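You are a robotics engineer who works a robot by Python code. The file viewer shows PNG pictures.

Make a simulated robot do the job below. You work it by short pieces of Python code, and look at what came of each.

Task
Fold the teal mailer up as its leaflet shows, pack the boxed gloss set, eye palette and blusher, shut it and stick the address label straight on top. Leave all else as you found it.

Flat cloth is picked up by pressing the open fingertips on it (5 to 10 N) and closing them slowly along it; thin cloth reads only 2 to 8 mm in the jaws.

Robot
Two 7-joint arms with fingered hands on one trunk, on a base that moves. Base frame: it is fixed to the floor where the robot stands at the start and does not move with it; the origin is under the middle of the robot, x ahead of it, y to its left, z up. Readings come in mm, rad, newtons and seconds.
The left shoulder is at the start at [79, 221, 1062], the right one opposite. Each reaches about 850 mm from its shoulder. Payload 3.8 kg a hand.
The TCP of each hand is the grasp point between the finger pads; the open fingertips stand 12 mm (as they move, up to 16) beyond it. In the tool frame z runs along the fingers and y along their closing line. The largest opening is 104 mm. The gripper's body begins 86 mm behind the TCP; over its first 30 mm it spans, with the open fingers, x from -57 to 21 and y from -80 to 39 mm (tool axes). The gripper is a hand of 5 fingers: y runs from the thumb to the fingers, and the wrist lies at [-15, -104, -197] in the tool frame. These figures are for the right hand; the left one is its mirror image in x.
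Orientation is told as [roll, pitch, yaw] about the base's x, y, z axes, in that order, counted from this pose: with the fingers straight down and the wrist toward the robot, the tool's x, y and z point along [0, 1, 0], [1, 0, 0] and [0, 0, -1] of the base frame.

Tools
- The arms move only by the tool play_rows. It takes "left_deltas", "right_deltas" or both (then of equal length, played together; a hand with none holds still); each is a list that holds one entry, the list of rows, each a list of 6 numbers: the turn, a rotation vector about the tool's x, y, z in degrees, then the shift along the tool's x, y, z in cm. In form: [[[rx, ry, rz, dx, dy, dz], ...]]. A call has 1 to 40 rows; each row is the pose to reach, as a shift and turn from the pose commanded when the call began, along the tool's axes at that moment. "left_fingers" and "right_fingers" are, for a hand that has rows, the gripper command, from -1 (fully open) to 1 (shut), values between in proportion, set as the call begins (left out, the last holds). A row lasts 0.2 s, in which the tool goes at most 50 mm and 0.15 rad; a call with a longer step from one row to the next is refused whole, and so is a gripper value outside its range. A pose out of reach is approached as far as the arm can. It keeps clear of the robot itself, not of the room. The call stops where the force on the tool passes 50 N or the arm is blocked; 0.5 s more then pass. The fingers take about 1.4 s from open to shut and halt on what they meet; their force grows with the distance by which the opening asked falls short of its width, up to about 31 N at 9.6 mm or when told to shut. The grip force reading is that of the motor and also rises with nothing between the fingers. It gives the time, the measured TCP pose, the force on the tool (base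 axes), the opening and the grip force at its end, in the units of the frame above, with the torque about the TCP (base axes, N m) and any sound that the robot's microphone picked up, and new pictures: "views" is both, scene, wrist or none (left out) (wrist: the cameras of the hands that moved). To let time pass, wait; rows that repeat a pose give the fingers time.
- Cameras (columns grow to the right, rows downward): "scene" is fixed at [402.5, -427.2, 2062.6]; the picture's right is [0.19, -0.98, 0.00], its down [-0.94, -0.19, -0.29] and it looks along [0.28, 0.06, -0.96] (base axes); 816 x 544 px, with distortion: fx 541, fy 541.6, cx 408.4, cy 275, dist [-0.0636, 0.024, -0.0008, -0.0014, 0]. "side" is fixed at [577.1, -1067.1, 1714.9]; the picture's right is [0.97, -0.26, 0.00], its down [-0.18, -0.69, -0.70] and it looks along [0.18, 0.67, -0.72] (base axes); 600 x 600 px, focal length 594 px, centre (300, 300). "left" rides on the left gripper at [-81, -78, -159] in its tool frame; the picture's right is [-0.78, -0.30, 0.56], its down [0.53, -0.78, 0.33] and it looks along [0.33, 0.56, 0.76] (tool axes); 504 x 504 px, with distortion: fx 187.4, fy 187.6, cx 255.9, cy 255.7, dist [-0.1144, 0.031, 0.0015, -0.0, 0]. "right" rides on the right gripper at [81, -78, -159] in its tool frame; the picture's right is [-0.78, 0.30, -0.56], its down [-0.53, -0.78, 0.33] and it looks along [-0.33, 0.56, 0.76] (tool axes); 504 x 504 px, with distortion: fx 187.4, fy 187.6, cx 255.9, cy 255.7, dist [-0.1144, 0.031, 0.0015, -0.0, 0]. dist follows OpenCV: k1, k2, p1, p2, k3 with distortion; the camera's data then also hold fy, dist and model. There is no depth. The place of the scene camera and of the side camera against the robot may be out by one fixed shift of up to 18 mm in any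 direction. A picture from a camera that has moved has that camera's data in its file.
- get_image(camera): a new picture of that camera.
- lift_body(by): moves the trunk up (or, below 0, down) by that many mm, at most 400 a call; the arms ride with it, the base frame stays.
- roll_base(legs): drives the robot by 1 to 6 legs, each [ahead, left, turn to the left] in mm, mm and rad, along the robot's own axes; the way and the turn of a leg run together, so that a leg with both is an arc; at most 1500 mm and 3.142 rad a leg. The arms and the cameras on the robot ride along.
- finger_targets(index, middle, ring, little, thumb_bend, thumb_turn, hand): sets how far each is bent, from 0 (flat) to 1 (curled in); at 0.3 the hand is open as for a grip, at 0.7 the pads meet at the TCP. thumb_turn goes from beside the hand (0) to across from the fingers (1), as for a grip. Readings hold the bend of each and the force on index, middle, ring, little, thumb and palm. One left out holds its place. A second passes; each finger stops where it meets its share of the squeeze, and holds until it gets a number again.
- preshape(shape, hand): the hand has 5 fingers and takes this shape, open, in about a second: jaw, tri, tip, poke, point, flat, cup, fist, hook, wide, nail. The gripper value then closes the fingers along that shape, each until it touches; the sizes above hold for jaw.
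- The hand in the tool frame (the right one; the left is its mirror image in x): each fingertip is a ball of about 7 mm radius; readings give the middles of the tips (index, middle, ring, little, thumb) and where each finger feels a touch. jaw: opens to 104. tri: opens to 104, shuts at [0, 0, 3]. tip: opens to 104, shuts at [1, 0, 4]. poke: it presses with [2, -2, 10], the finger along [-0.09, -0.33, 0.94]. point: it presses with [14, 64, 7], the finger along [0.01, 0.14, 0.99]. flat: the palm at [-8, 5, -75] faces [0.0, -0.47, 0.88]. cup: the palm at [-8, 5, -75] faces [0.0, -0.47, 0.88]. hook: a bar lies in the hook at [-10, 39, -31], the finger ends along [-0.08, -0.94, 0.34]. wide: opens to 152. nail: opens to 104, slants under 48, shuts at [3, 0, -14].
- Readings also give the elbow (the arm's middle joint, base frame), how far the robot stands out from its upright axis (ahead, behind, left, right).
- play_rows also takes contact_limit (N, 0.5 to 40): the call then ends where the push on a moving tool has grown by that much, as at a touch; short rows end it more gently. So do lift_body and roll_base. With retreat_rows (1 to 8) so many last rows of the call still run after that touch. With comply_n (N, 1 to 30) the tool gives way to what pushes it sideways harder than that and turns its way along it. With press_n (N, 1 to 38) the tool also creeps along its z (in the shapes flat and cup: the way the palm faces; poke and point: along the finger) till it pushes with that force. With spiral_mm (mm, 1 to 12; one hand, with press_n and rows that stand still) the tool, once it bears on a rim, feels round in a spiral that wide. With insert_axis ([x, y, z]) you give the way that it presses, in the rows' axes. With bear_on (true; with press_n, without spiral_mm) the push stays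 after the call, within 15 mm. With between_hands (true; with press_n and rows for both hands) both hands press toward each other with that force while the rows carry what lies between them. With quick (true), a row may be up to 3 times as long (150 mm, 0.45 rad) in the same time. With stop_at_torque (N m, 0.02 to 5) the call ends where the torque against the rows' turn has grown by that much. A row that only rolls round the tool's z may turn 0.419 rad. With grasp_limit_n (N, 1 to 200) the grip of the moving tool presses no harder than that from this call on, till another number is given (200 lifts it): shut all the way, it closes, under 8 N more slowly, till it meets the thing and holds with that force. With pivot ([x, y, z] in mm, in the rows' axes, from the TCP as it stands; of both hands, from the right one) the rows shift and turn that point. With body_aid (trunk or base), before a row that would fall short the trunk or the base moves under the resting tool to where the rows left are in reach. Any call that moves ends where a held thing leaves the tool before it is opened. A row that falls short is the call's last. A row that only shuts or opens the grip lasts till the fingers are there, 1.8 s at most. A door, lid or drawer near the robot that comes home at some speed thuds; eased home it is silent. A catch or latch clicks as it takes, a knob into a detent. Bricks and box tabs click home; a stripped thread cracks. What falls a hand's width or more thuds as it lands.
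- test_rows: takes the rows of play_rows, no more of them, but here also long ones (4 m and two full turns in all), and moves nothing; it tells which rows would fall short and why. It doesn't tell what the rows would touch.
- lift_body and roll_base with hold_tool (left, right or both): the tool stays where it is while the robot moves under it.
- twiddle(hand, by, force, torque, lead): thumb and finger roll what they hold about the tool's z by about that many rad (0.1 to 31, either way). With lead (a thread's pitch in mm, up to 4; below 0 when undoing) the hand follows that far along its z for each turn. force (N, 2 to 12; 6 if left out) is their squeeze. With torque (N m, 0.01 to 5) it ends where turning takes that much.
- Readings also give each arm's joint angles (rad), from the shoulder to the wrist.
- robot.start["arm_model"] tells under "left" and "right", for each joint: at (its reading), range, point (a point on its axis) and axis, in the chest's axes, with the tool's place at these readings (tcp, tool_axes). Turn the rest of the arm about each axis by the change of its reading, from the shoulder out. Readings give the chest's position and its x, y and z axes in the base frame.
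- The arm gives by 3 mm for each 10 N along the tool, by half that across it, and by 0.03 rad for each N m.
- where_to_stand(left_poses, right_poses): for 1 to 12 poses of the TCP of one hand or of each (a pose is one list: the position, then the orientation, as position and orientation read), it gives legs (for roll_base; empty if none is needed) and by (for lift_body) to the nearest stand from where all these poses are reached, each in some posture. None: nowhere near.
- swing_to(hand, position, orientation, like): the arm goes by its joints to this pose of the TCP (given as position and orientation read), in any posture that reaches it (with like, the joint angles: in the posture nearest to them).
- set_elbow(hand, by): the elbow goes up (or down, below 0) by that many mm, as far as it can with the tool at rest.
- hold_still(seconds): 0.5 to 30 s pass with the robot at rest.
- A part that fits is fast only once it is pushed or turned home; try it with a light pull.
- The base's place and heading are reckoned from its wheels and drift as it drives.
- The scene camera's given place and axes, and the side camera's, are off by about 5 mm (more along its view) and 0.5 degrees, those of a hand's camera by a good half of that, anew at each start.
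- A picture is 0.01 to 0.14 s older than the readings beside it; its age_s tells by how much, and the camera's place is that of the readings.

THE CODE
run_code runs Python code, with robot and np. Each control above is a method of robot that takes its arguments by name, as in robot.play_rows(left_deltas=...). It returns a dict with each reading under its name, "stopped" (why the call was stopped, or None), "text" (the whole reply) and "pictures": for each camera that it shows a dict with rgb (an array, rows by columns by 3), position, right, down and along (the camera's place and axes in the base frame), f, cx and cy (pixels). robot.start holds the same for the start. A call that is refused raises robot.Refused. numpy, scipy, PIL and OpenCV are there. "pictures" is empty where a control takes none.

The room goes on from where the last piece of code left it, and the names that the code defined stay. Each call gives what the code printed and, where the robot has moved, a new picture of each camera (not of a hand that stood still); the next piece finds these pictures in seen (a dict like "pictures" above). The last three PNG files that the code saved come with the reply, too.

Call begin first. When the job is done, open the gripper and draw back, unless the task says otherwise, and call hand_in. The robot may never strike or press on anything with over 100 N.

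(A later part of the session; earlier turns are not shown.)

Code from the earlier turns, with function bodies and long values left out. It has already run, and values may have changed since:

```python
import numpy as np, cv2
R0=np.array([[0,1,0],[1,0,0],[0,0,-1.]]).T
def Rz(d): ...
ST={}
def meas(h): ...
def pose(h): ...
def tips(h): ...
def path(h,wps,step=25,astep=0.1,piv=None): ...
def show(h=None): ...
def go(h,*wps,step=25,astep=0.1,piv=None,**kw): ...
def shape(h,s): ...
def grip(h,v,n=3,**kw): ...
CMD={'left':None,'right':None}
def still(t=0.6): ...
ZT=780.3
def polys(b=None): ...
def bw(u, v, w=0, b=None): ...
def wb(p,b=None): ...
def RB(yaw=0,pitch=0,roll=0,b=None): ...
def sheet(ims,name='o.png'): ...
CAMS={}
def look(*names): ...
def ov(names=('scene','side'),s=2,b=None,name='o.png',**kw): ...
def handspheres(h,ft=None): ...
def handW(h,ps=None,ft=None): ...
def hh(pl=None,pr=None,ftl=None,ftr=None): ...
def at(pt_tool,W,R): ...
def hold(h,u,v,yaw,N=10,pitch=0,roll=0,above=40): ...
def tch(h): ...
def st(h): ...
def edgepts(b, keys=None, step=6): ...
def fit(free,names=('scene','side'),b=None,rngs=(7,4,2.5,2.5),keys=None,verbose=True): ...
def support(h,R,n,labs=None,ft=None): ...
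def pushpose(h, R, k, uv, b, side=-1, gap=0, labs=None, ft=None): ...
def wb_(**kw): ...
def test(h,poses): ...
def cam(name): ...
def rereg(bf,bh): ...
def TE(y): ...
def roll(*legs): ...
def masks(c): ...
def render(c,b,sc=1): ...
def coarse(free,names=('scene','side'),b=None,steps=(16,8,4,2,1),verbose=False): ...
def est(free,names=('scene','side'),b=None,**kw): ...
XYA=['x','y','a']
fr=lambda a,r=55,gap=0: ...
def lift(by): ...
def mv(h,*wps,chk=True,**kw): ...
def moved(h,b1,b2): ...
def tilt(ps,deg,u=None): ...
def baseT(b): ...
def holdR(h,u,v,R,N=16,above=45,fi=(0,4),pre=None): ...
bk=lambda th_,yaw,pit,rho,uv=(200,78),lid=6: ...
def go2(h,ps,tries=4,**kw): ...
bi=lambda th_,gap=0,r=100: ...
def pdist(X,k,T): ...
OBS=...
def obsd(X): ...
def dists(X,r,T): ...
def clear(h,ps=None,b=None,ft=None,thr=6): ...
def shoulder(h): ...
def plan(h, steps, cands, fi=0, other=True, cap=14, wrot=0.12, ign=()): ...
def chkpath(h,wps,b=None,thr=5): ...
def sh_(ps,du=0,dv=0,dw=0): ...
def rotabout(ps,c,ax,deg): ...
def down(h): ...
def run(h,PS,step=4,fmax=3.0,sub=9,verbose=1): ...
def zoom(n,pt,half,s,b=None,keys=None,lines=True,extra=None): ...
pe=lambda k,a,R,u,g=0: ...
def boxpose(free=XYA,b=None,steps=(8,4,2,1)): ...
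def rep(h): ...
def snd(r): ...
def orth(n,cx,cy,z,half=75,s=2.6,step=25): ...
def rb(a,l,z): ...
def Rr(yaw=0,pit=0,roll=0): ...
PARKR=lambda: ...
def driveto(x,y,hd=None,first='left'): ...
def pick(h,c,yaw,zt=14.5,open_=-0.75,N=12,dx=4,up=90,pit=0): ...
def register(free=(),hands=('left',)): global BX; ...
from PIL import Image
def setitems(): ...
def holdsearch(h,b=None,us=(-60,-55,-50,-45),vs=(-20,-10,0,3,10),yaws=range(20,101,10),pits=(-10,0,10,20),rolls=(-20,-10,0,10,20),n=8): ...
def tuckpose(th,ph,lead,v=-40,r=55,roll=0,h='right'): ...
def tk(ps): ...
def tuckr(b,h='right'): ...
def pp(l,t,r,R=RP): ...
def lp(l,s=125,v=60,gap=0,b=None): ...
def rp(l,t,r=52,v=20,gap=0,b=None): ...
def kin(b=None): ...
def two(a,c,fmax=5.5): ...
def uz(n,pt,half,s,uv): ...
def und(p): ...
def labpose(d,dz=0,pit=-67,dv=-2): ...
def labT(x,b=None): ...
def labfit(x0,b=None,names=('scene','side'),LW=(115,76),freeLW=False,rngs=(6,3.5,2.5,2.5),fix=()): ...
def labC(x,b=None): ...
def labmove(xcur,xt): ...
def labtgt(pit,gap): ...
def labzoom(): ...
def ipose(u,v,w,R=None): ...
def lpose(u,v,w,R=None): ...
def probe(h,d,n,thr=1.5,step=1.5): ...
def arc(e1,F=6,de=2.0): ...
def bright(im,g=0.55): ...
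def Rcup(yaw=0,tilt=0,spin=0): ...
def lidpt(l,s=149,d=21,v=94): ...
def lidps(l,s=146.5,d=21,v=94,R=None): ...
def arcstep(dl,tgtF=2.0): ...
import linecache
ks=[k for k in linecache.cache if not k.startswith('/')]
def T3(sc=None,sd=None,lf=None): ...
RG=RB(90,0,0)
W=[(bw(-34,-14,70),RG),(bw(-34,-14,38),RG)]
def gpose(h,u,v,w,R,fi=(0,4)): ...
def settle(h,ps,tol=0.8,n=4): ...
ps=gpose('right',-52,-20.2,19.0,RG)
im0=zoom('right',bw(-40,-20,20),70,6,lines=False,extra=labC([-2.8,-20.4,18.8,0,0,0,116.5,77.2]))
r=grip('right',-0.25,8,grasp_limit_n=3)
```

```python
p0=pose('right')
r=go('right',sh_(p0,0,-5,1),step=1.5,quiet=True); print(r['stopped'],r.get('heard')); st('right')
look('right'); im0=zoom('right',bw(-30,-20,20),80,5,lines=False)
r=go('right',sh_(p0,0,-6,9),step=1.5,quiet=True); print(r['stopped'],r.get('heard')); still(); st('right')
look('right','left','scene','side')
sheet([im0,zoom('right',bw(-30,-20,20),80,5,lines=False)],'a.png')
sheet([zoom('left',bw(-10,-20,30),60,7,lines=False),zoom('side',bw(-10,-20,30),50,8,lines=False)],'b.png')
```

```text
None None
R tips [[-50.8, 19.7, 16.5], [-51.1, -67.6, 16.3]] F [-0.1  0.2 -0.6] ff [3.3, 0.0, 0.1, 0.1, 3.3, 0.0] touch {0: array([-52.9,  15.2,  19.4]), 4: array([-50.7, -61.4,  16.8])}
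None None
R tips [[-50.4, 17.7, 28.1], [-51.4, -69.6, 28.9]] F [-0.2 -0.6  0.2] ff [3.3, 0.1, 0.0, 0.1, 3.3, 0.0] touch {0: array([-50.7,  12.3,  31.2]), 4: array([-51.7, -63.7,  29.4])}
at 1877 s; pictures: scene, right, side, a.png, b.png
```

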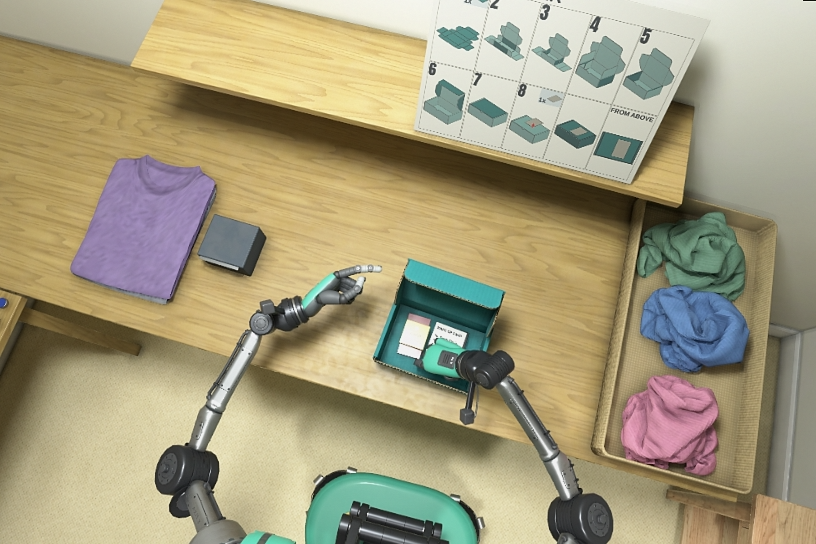

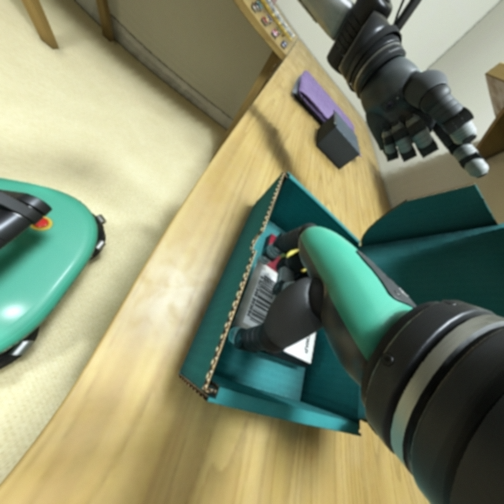

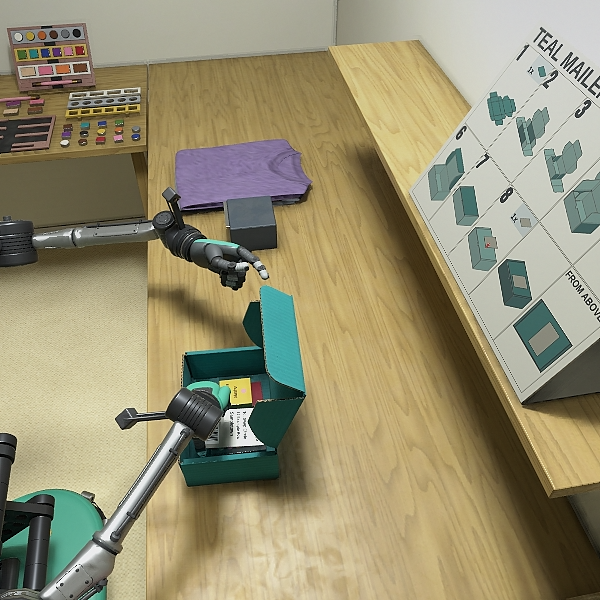

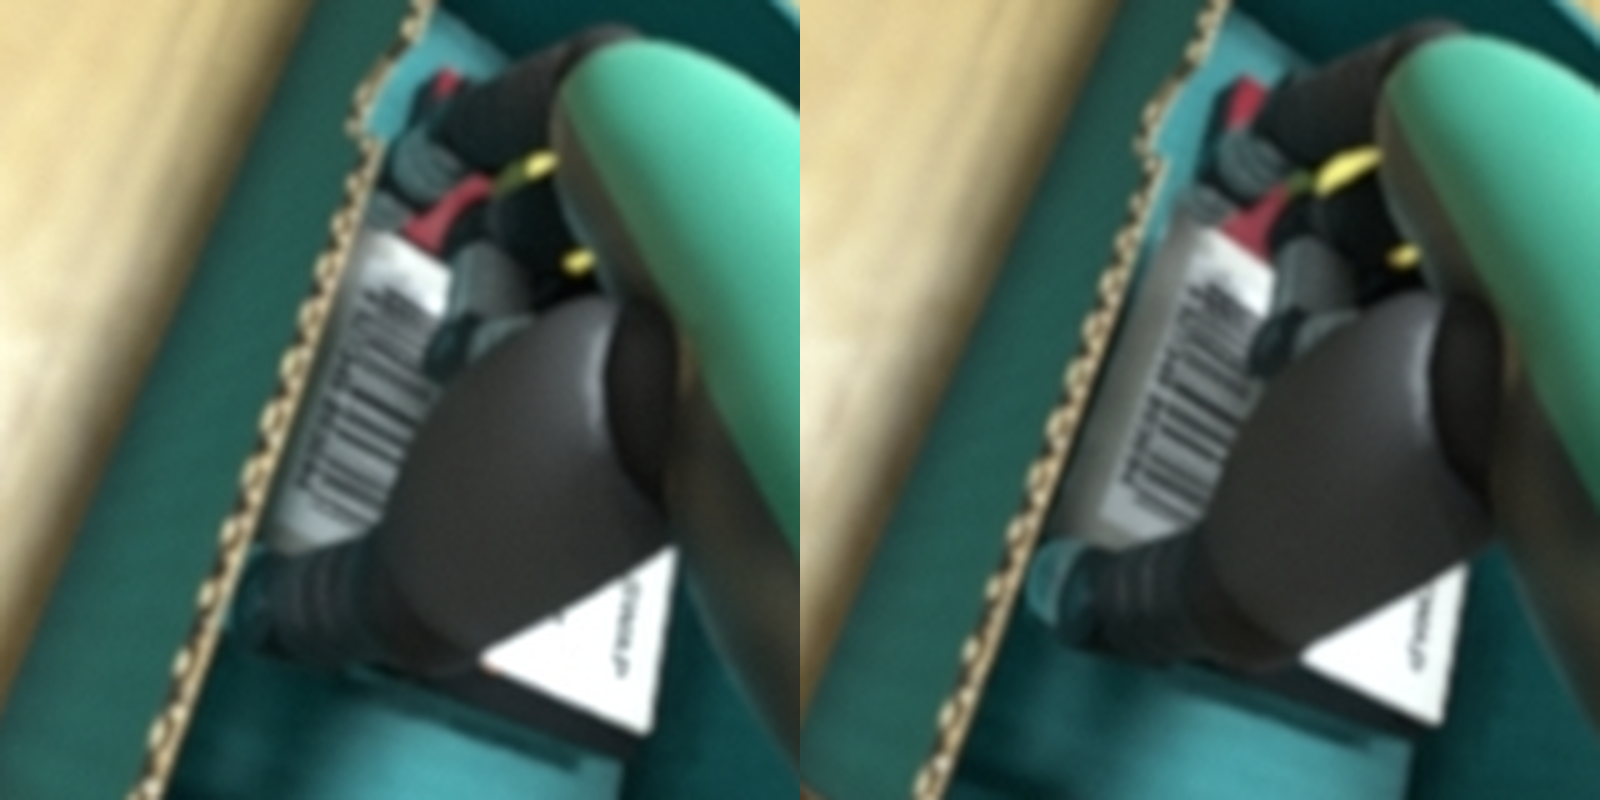

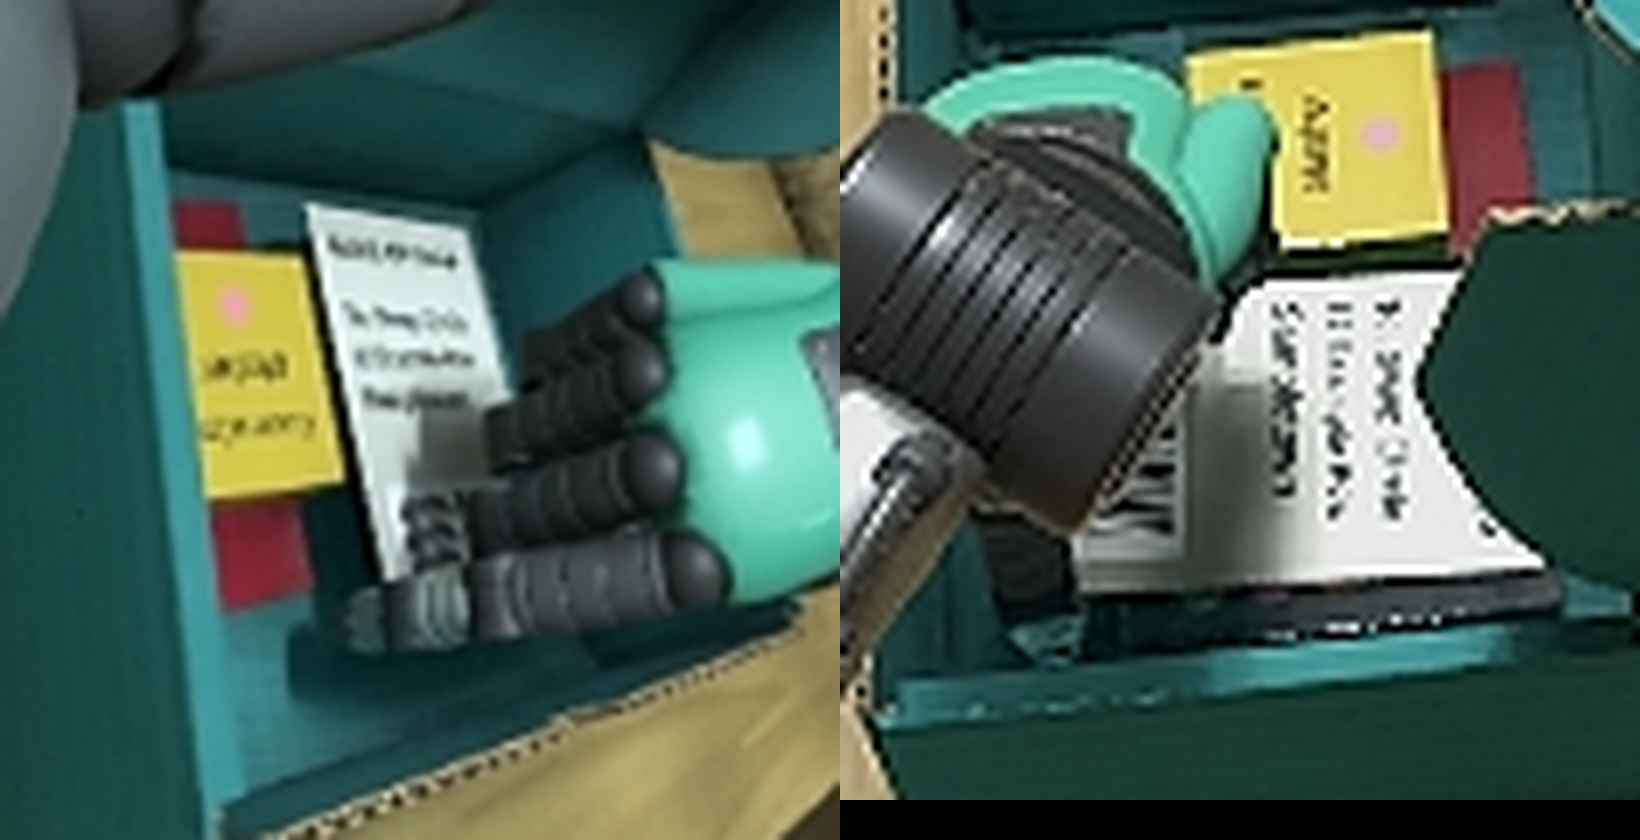

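```python
def hz(n='right',box=(200,220,360,380),s=5): return Image.fromarray(CAMS[n]['rgb']).crop(box).resize((int((box[2]-box[0])*s),int((box[3]-box[1])*s)),Image.LANCZOS)
im0=hz()
r=go('right',sh_(pose('right'),3,0,25),step=2.5,quiet=True); print(r['stopped'],r.get('heard')); still(1.5); st('right')
look('right','left','scene','side')
sheet([im0,hz()],'a.png')
sheet([zoom('left',bw(-10,-20,30),60,7,lines=False),zoom('side',bw(-10,-20,30),50,8,lines=False)],'b.png')
xl=labfit([0,-26,52,0,3,0],LW=(116.5,77.2),rngs=(6,4,2.5),names=('scene','side','left','right'))
```

```text
None None
R tips [[-47.5, 19.3, 54.5], [-48.4, -68.0, 55.3]] F [ 0.3  0.2 -0.1] ff [3.2, 0.1, 0.1, 0.0, 3.2, 0.0] touch {0: array([-47.1,  14.5,  57. ]), 4: array([-48.3, -61.6,  55.8])}
label u,v,w,yaw,pitch,roll,L,W [ -1.  -26.5  53.9  -0.8   2.1   0.7 116.5  77.2] n [9, 0, 15, 1] med 0.07
at 1881 s; pictures: scene, right, side, a.png, b.png
```

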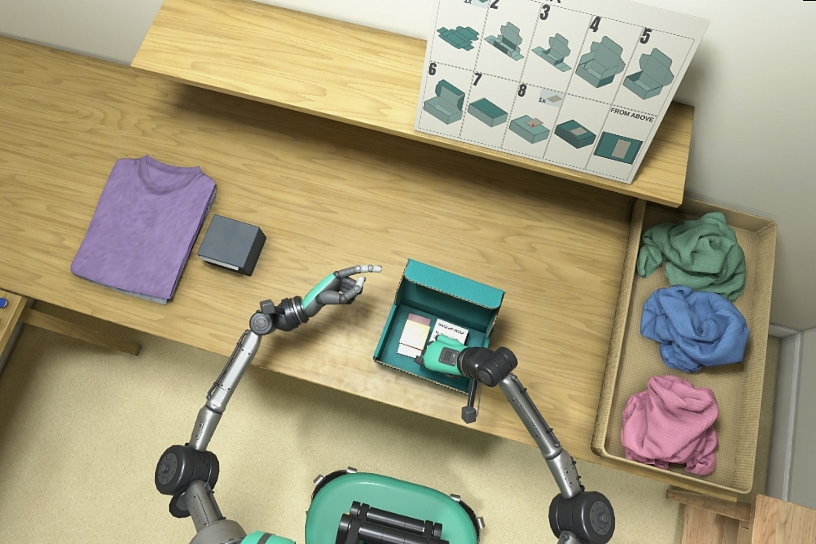

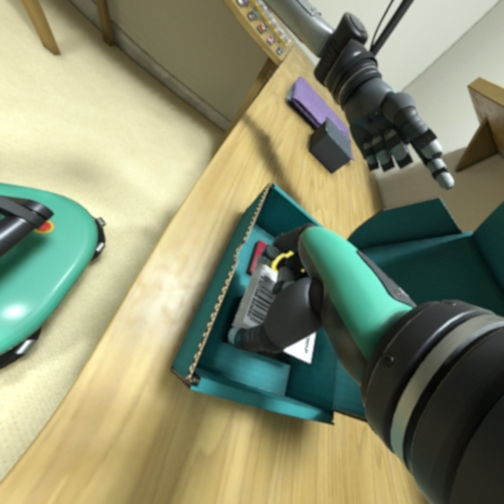

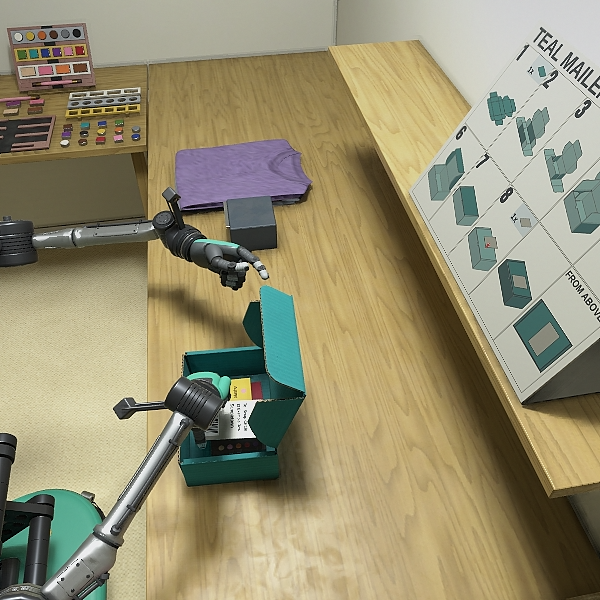

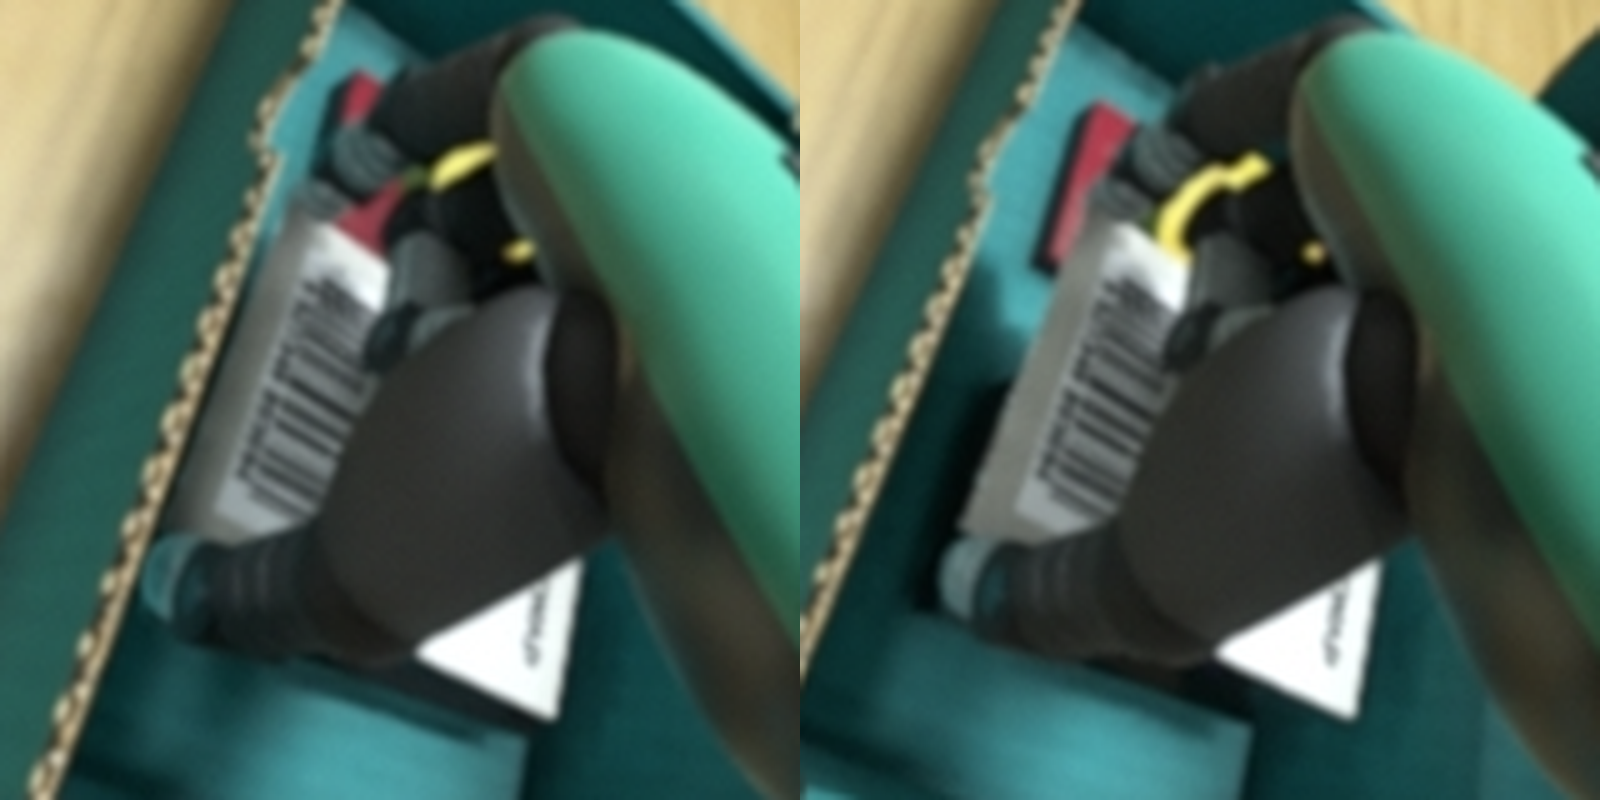

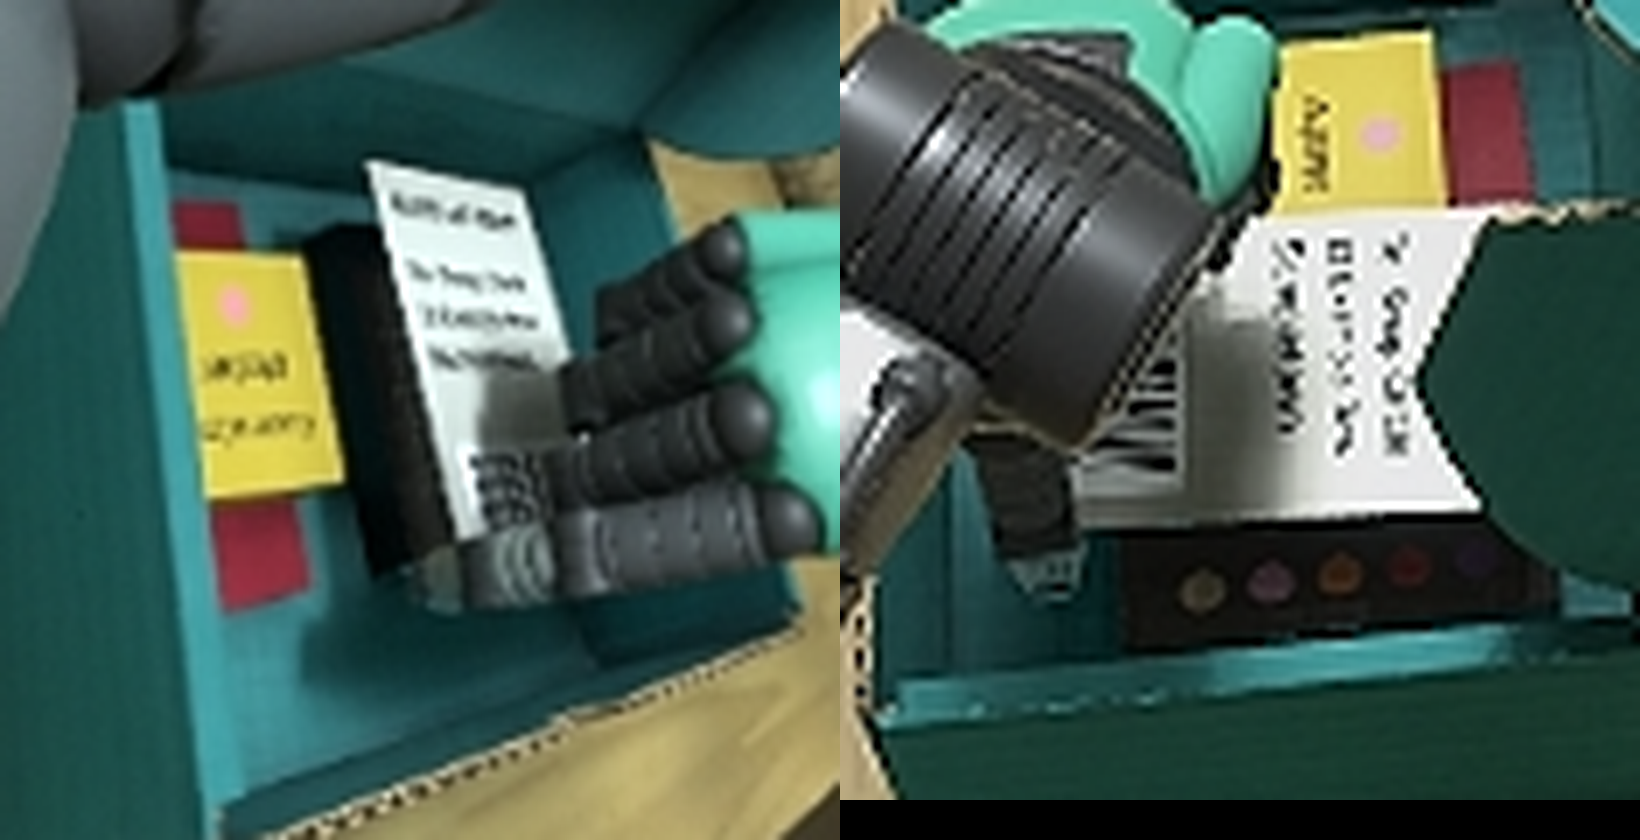

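```python
RP=Rz(-4.9+90)@R0
yP=-690; xP=TE(yP); print(xP)
ftm=np.array(ST['right_fingertips'])[[0,4]].mean(0); print(ftm)
def ppose(d,dz): return (np.array([xP,yP,ZT])+Rz(-4.9)@np.array([d,0,dz])-RP@ftm,RP)
W=[gpose('right',-50,-26,105,RG),gpose('right',-115,-26,105,RG),ppose(10,105),ppose(-14,30)]
print(chkpath('right',W,thr=15),test('right',path('right',W,40,0.2)).split('\n')[0])
for w in W[:3]:
    mv('right',w,step=8,astep=0.03); print(ST['right_finger forces'],ST['right_opening'])
mv('right',W[3],step=8); still(); st('right'); show('right')
look('right','scene','side')
sheet([hz(box=(170,190,390,410),s=4),zoom('side',[xP+30,yP,ZT+20],80,5,lines=False)],'a.png')
```

```text
431.29649409449945
[-0.2 -0.4  3.5]
{} every row is in reach
[3.2, 0.1, 0.2, 0.0, 3.3, 0.0] 72.1
[3.1, 0.1, 0.0, 0.1, 3.3, 0.0] 72.1
[3.2, 0.0, 0.1, 0.1, 3.4, 0.1] 72.1
R tips [[-156.6, -209.3, 28.0], [-149.4, -296.3, 27.6]] F [ 0.4 -0.  -0.4] ff [3.2, 0.1, 0.1, 0.1, 3.2, 0.0] touch {0: array([-156.7, -214.6,   31.1]), 4: array([-149.5, -290.3,   28.7])}
R p [ 415.  -689.1  812.7] o [ 0.1 -0.3 85.3] F [ 0.4 -0.1 -0.4] open 72.1 ff [3.2, 0.1, 0.1, 0.1, 3.2, 0.0] q [ 43  74 -40 117 105 -67 -59]
at 1894 s; pictures: scene, right, side, a.png
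```

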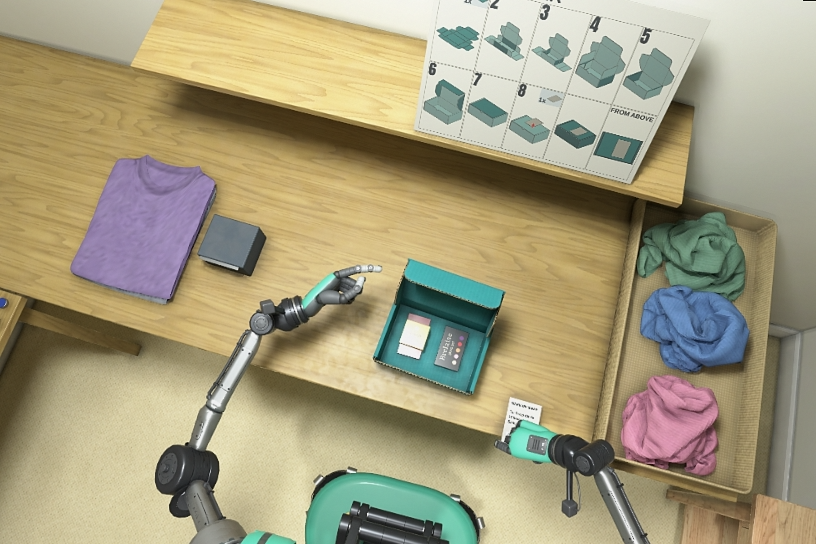

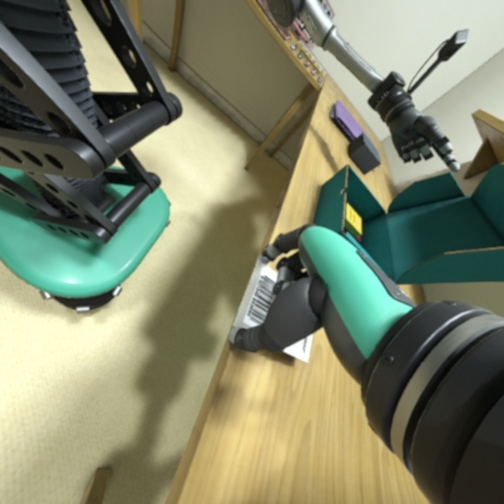

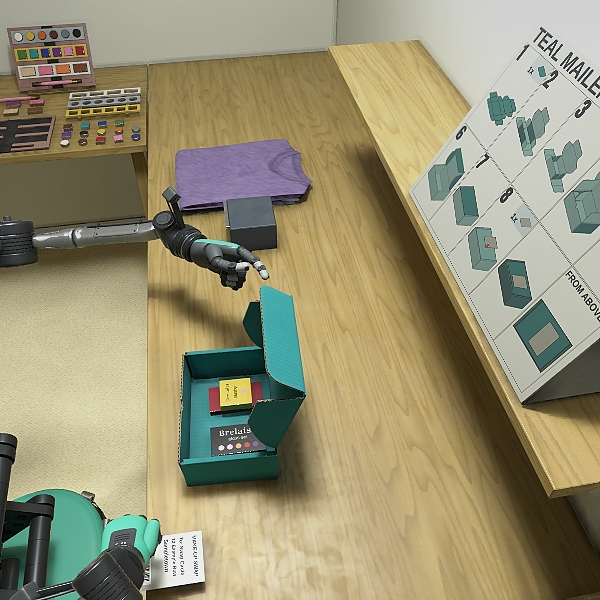

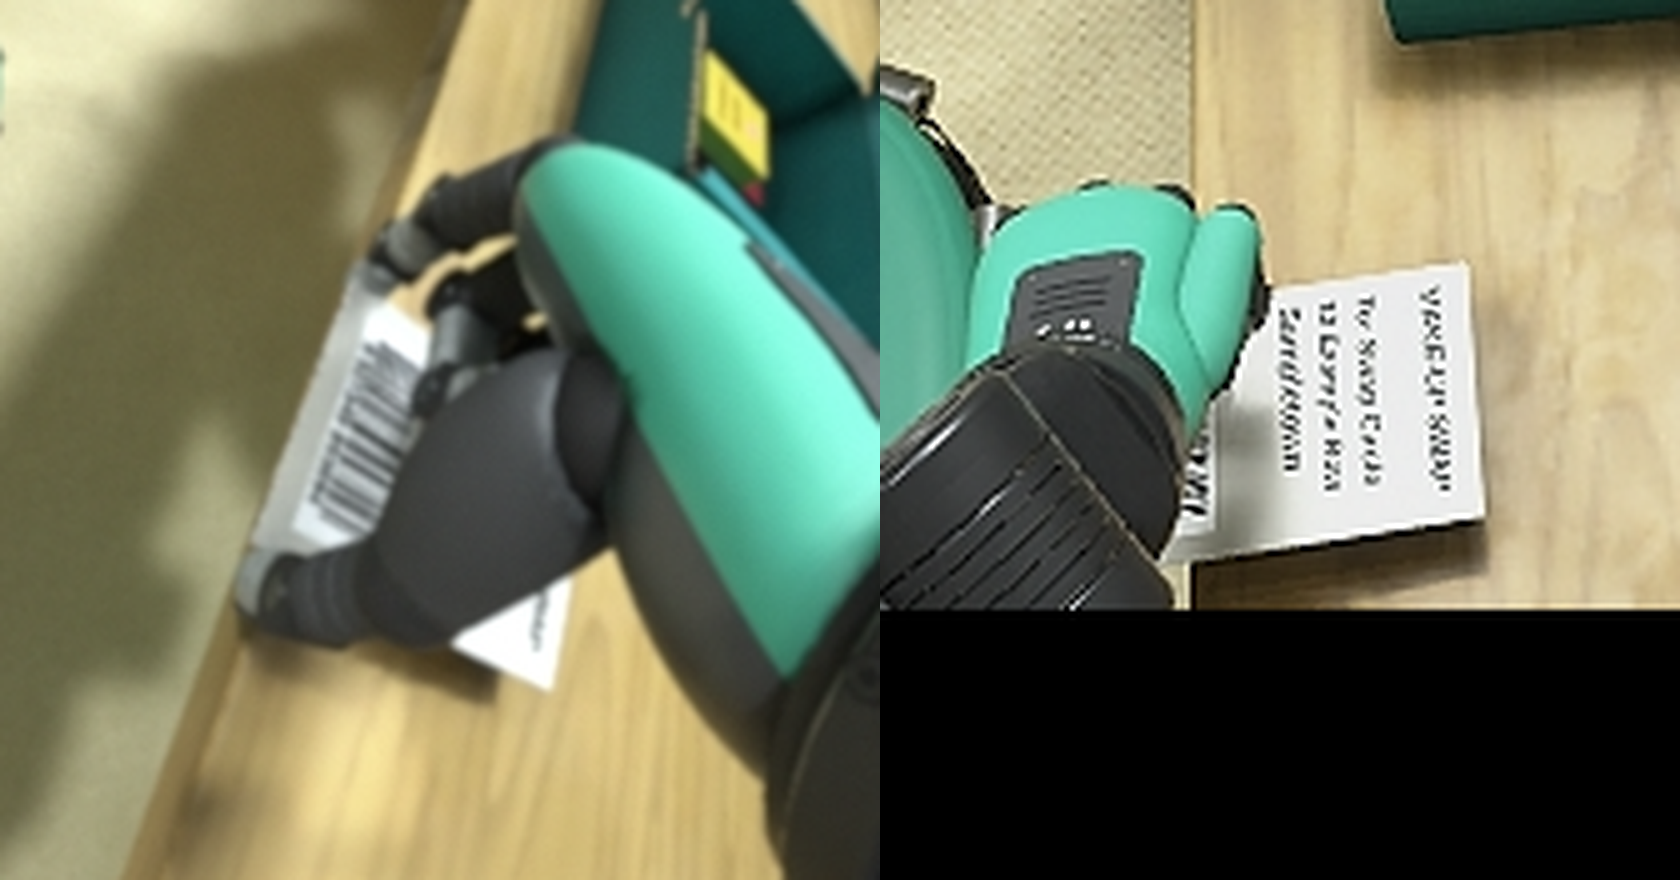

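```python
mv('right',ppose(-13,8),step=4)
for dz in (4,1.5,0):
    go('right',ppose(-13,dz),step=1.5,quiet=True); print(np.round(tips('right')[[0,4]],1).tolist(),ST['right_finger forces'],ST['right_wrist_force'])
print(settle('right',ppose(-13,0),tol=1.0,n=2),np.round(tips('right')[[0,4]],1).tolist())
look('right'); im0=hz(box=(190,210,370,390),s=4.5)
r=grip('right',-0.62,5); print(r['stopped'],r.get('heard'),ST['right_opening'],ST['right_finger forces'])
r=grip('right',-0.85,3); print(ST['right_opening'])
PARK=meas('right'); print(PARK[0])
look('right','scene','side')
sheet([im0,hz(box=(190,210,370,390),s=4.5)],'a.png')
```

```text
[[423.1, -645.3, 784.0], [415.5, -732.3, 784.6]] [3.2, 0.0, 0.0, 0.0, 3.3, 0.0] [0.2, 0.3, 0.4]
[[423.4, -645.5, 780.7], [415.0, -732.4, 780.5]] [3.1, 0.0, 0.0, 0.0, 3.2, 0.0] [0.5, -0.1, 0.5]
[[421.2, -643.9, 780.4], [413.2, -730.9, 781.0]] [3.2, 0.0, 0.1, 0.0, 3.2, 0.1] [-0.7, 0.6, 0.6]
2.7069396340841263 [[422.7, -648.1, 780.2], [414.7, -735.0, 780.6]]
None None 83.5 [0.0, 0.0, 0.0, 0.1, 0.0, 0.0]
93.2
[ 418.4 -691.   784.1]
at 1902 s; pictures: scene, right, side, a.png
```

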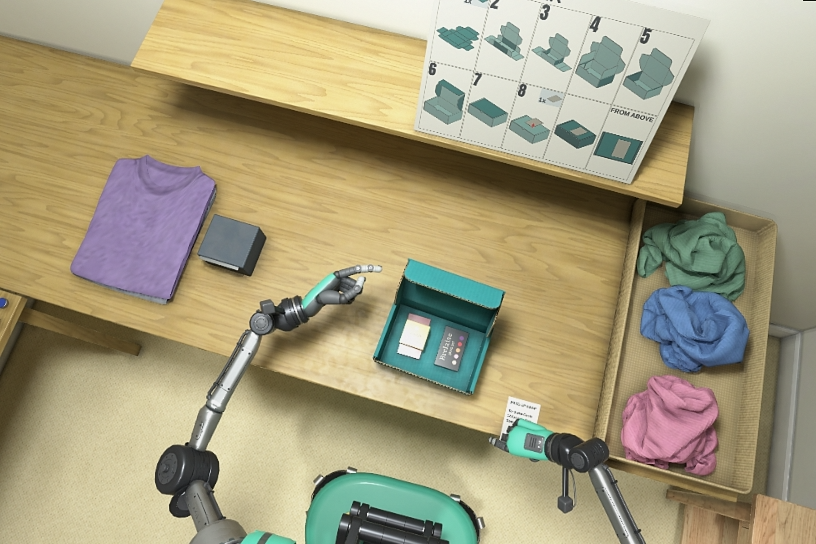

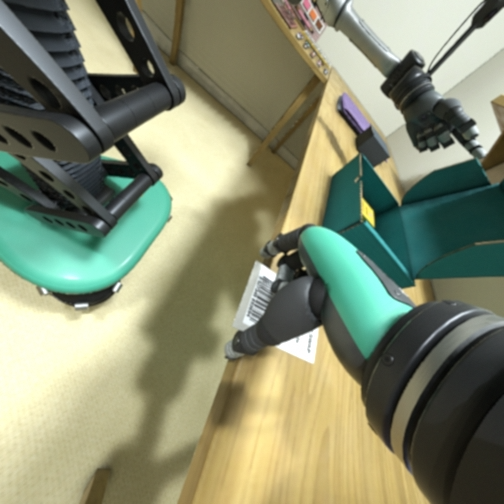

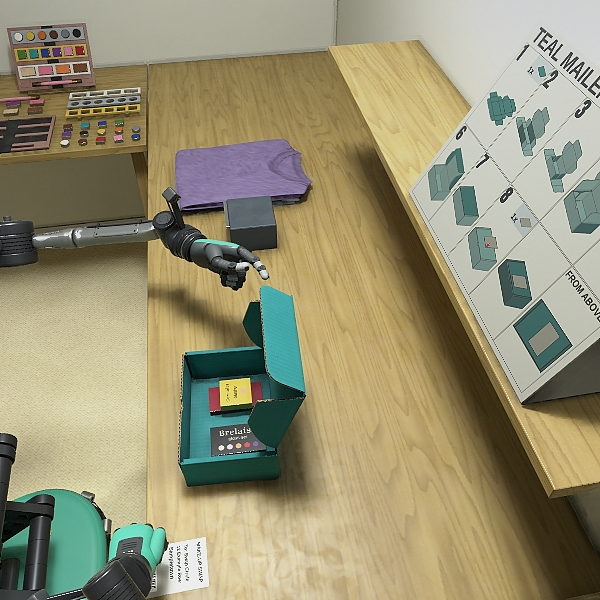

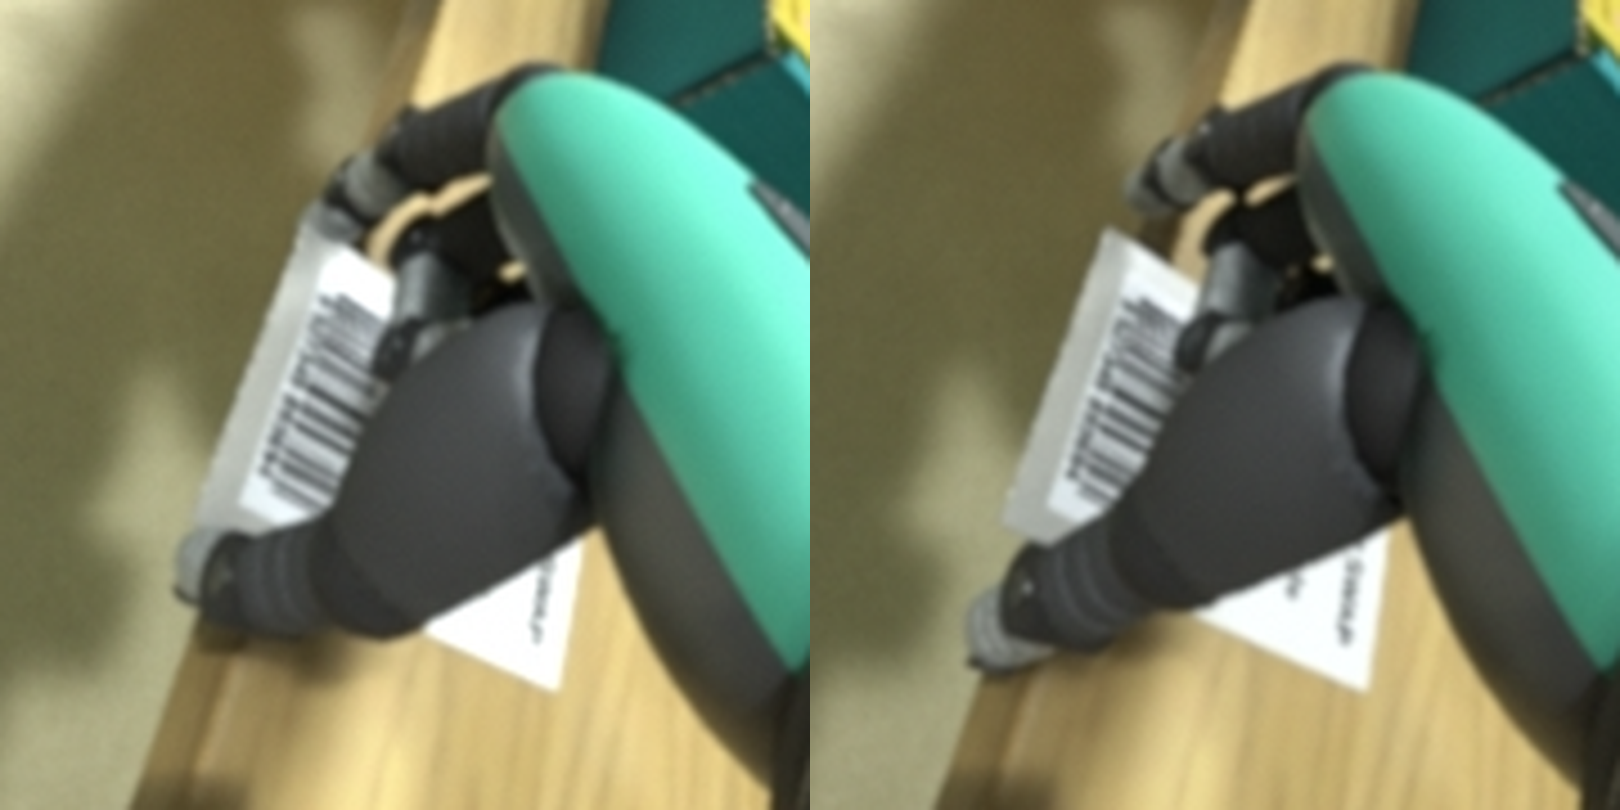

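```python
mv('right',(PARK[0]+[0,0,30],RP),step=6); mv('right',(PARK[0]+[30,0,160],RP))
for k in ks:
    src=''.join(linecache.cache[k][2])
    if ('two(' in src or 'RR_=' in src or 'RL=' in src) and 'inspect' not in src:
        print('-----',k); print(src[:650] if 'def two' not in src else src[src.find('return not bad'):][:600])
```

```text
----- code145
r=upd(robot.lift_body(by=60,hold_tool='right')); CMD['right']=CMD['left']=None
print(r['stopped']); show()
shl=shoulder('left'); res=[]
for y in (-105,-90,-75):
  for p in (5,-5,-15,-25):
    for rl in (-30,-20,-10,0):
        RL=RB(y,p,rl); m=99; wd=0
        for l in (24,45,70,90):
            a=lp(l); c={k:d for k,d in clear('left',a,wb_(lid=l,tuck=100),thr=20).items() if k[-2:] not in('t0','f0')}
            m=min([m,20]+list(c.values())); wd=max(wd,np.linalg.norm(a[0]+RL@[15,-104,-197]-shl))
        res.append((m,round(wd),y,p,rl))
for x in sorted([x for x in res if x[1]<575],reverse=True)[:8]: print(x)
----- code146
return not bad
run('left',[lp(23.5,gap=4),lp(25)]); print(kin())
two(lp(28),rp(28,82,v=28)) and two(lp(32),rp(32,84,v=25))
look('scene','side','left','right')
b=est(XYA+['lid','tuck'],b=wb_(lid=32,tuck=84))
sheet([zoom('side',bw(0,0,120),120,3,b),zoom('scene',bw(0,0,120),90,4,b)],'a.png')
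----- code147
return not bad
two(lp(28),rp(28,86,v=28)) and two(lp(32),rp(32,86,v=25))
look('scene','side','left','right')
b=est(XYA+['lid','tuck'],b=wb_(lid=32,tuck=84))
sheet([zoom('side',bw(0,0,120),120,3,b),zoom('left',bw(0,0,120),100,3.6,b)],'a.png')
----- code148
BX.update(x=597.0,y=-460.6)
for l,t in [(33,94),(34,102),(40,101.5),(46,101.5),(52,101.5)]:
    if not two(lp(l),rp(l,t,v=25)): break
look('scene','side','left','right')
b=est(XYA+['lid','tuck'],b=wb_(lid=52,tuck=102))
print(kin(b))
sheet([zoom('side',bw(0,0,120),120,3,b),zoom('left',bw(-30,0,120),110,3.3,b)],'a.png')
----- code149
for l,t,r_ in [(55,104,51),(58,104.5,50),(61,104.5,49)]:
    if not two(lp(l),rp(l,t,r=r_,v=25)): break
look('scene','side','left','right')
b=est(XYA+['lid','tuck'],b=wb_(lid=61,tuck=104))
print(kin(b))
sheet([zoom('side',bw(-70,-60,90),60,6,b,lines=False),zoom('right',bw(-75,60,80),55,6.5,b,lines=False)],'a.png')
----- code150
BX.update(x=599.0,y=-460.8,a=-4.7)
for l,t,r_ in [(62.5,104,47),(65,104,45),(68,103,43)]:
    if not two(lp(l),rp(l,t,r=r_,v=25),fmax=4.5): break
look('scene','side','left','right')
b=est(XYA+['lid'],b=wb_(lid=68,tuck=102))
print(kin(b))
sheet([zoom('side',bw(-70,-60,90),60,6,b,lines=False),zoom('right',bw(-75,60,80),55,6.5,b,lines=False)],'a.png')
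at 1906 s; pictures: scene, right, side
```

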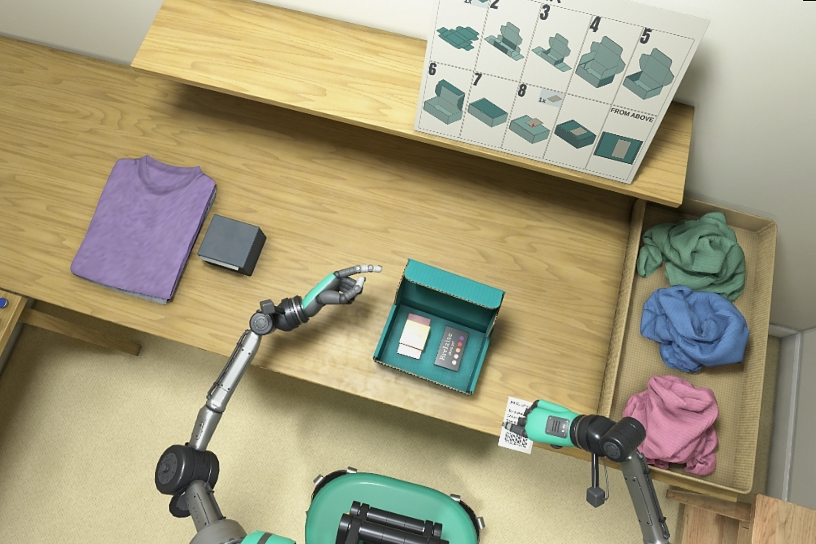

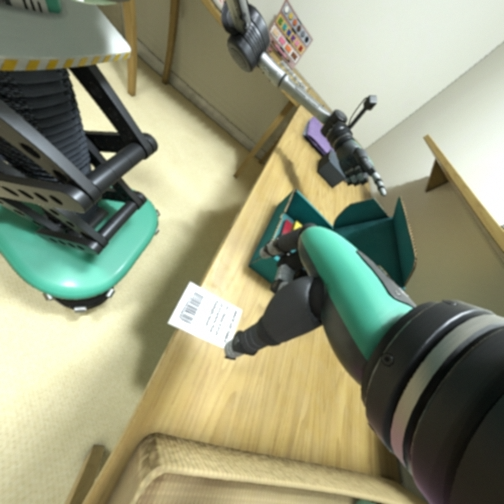

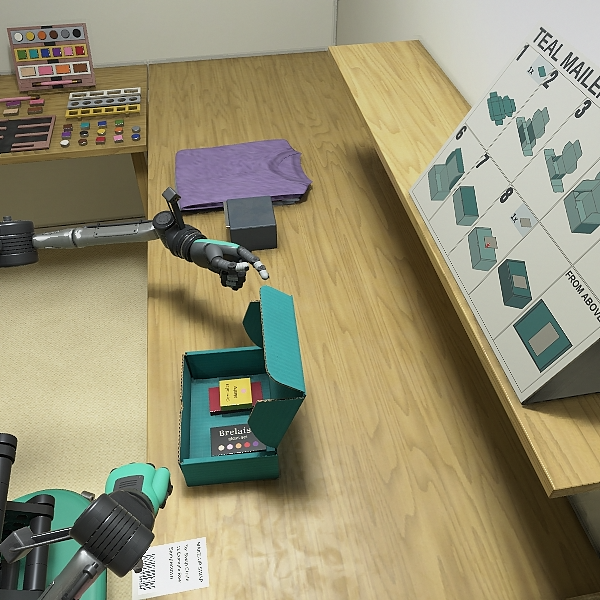

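```python
shape('right','point')
mv('left',sh_(pose('left'),-60,70,40))
lift(1175-ST['chest position'][2])
driveto(104,-455)
show()
look('scene','side','left','right')
bf=est(XYA+['lid','tuck','wingL','wingR'])
bh=fit(XYA,names=('left','right'),b=bf,rngs=(5,3,2.5))
```

```text
lift None [26.3, -447.2, 1179.1]
roll None [103.8, -451.7, -0.056]
L p [ 677.  -243.4 1099.4] o [-89.7  -0.6  -5.2] F [-0.4  0.  -0.5] open 0.4 ff [0.0, 0.0, 0.0, 0.0, 0.0, 0.0] q [ 29  38   3  89 113 -61  26]
R p [ 525.  -695.2 1015.3] o [ 0.  -0.5 85.2] F [0.1 0.4 0.6] open 95.7 ff [0.0, 0.0, 0.1, 0.0, 0.1, 0.0] q [ 50  55 -25 105 101 -95 -48]
fit {'x': 609.7, 'y': -466.9, 'a': -10.0, 'lid': (-18.1, 111), 'tuck': (68.6, 95), 'wingL': (91.1, 34), 'wingR': (109.3, 38)} n 611 med 0.36
fit {'x': 607.5, 'y': -465.7, 'a': -10.8} n 398 med 0.43
at 1912 s; pictures: scene, right, left, side
```

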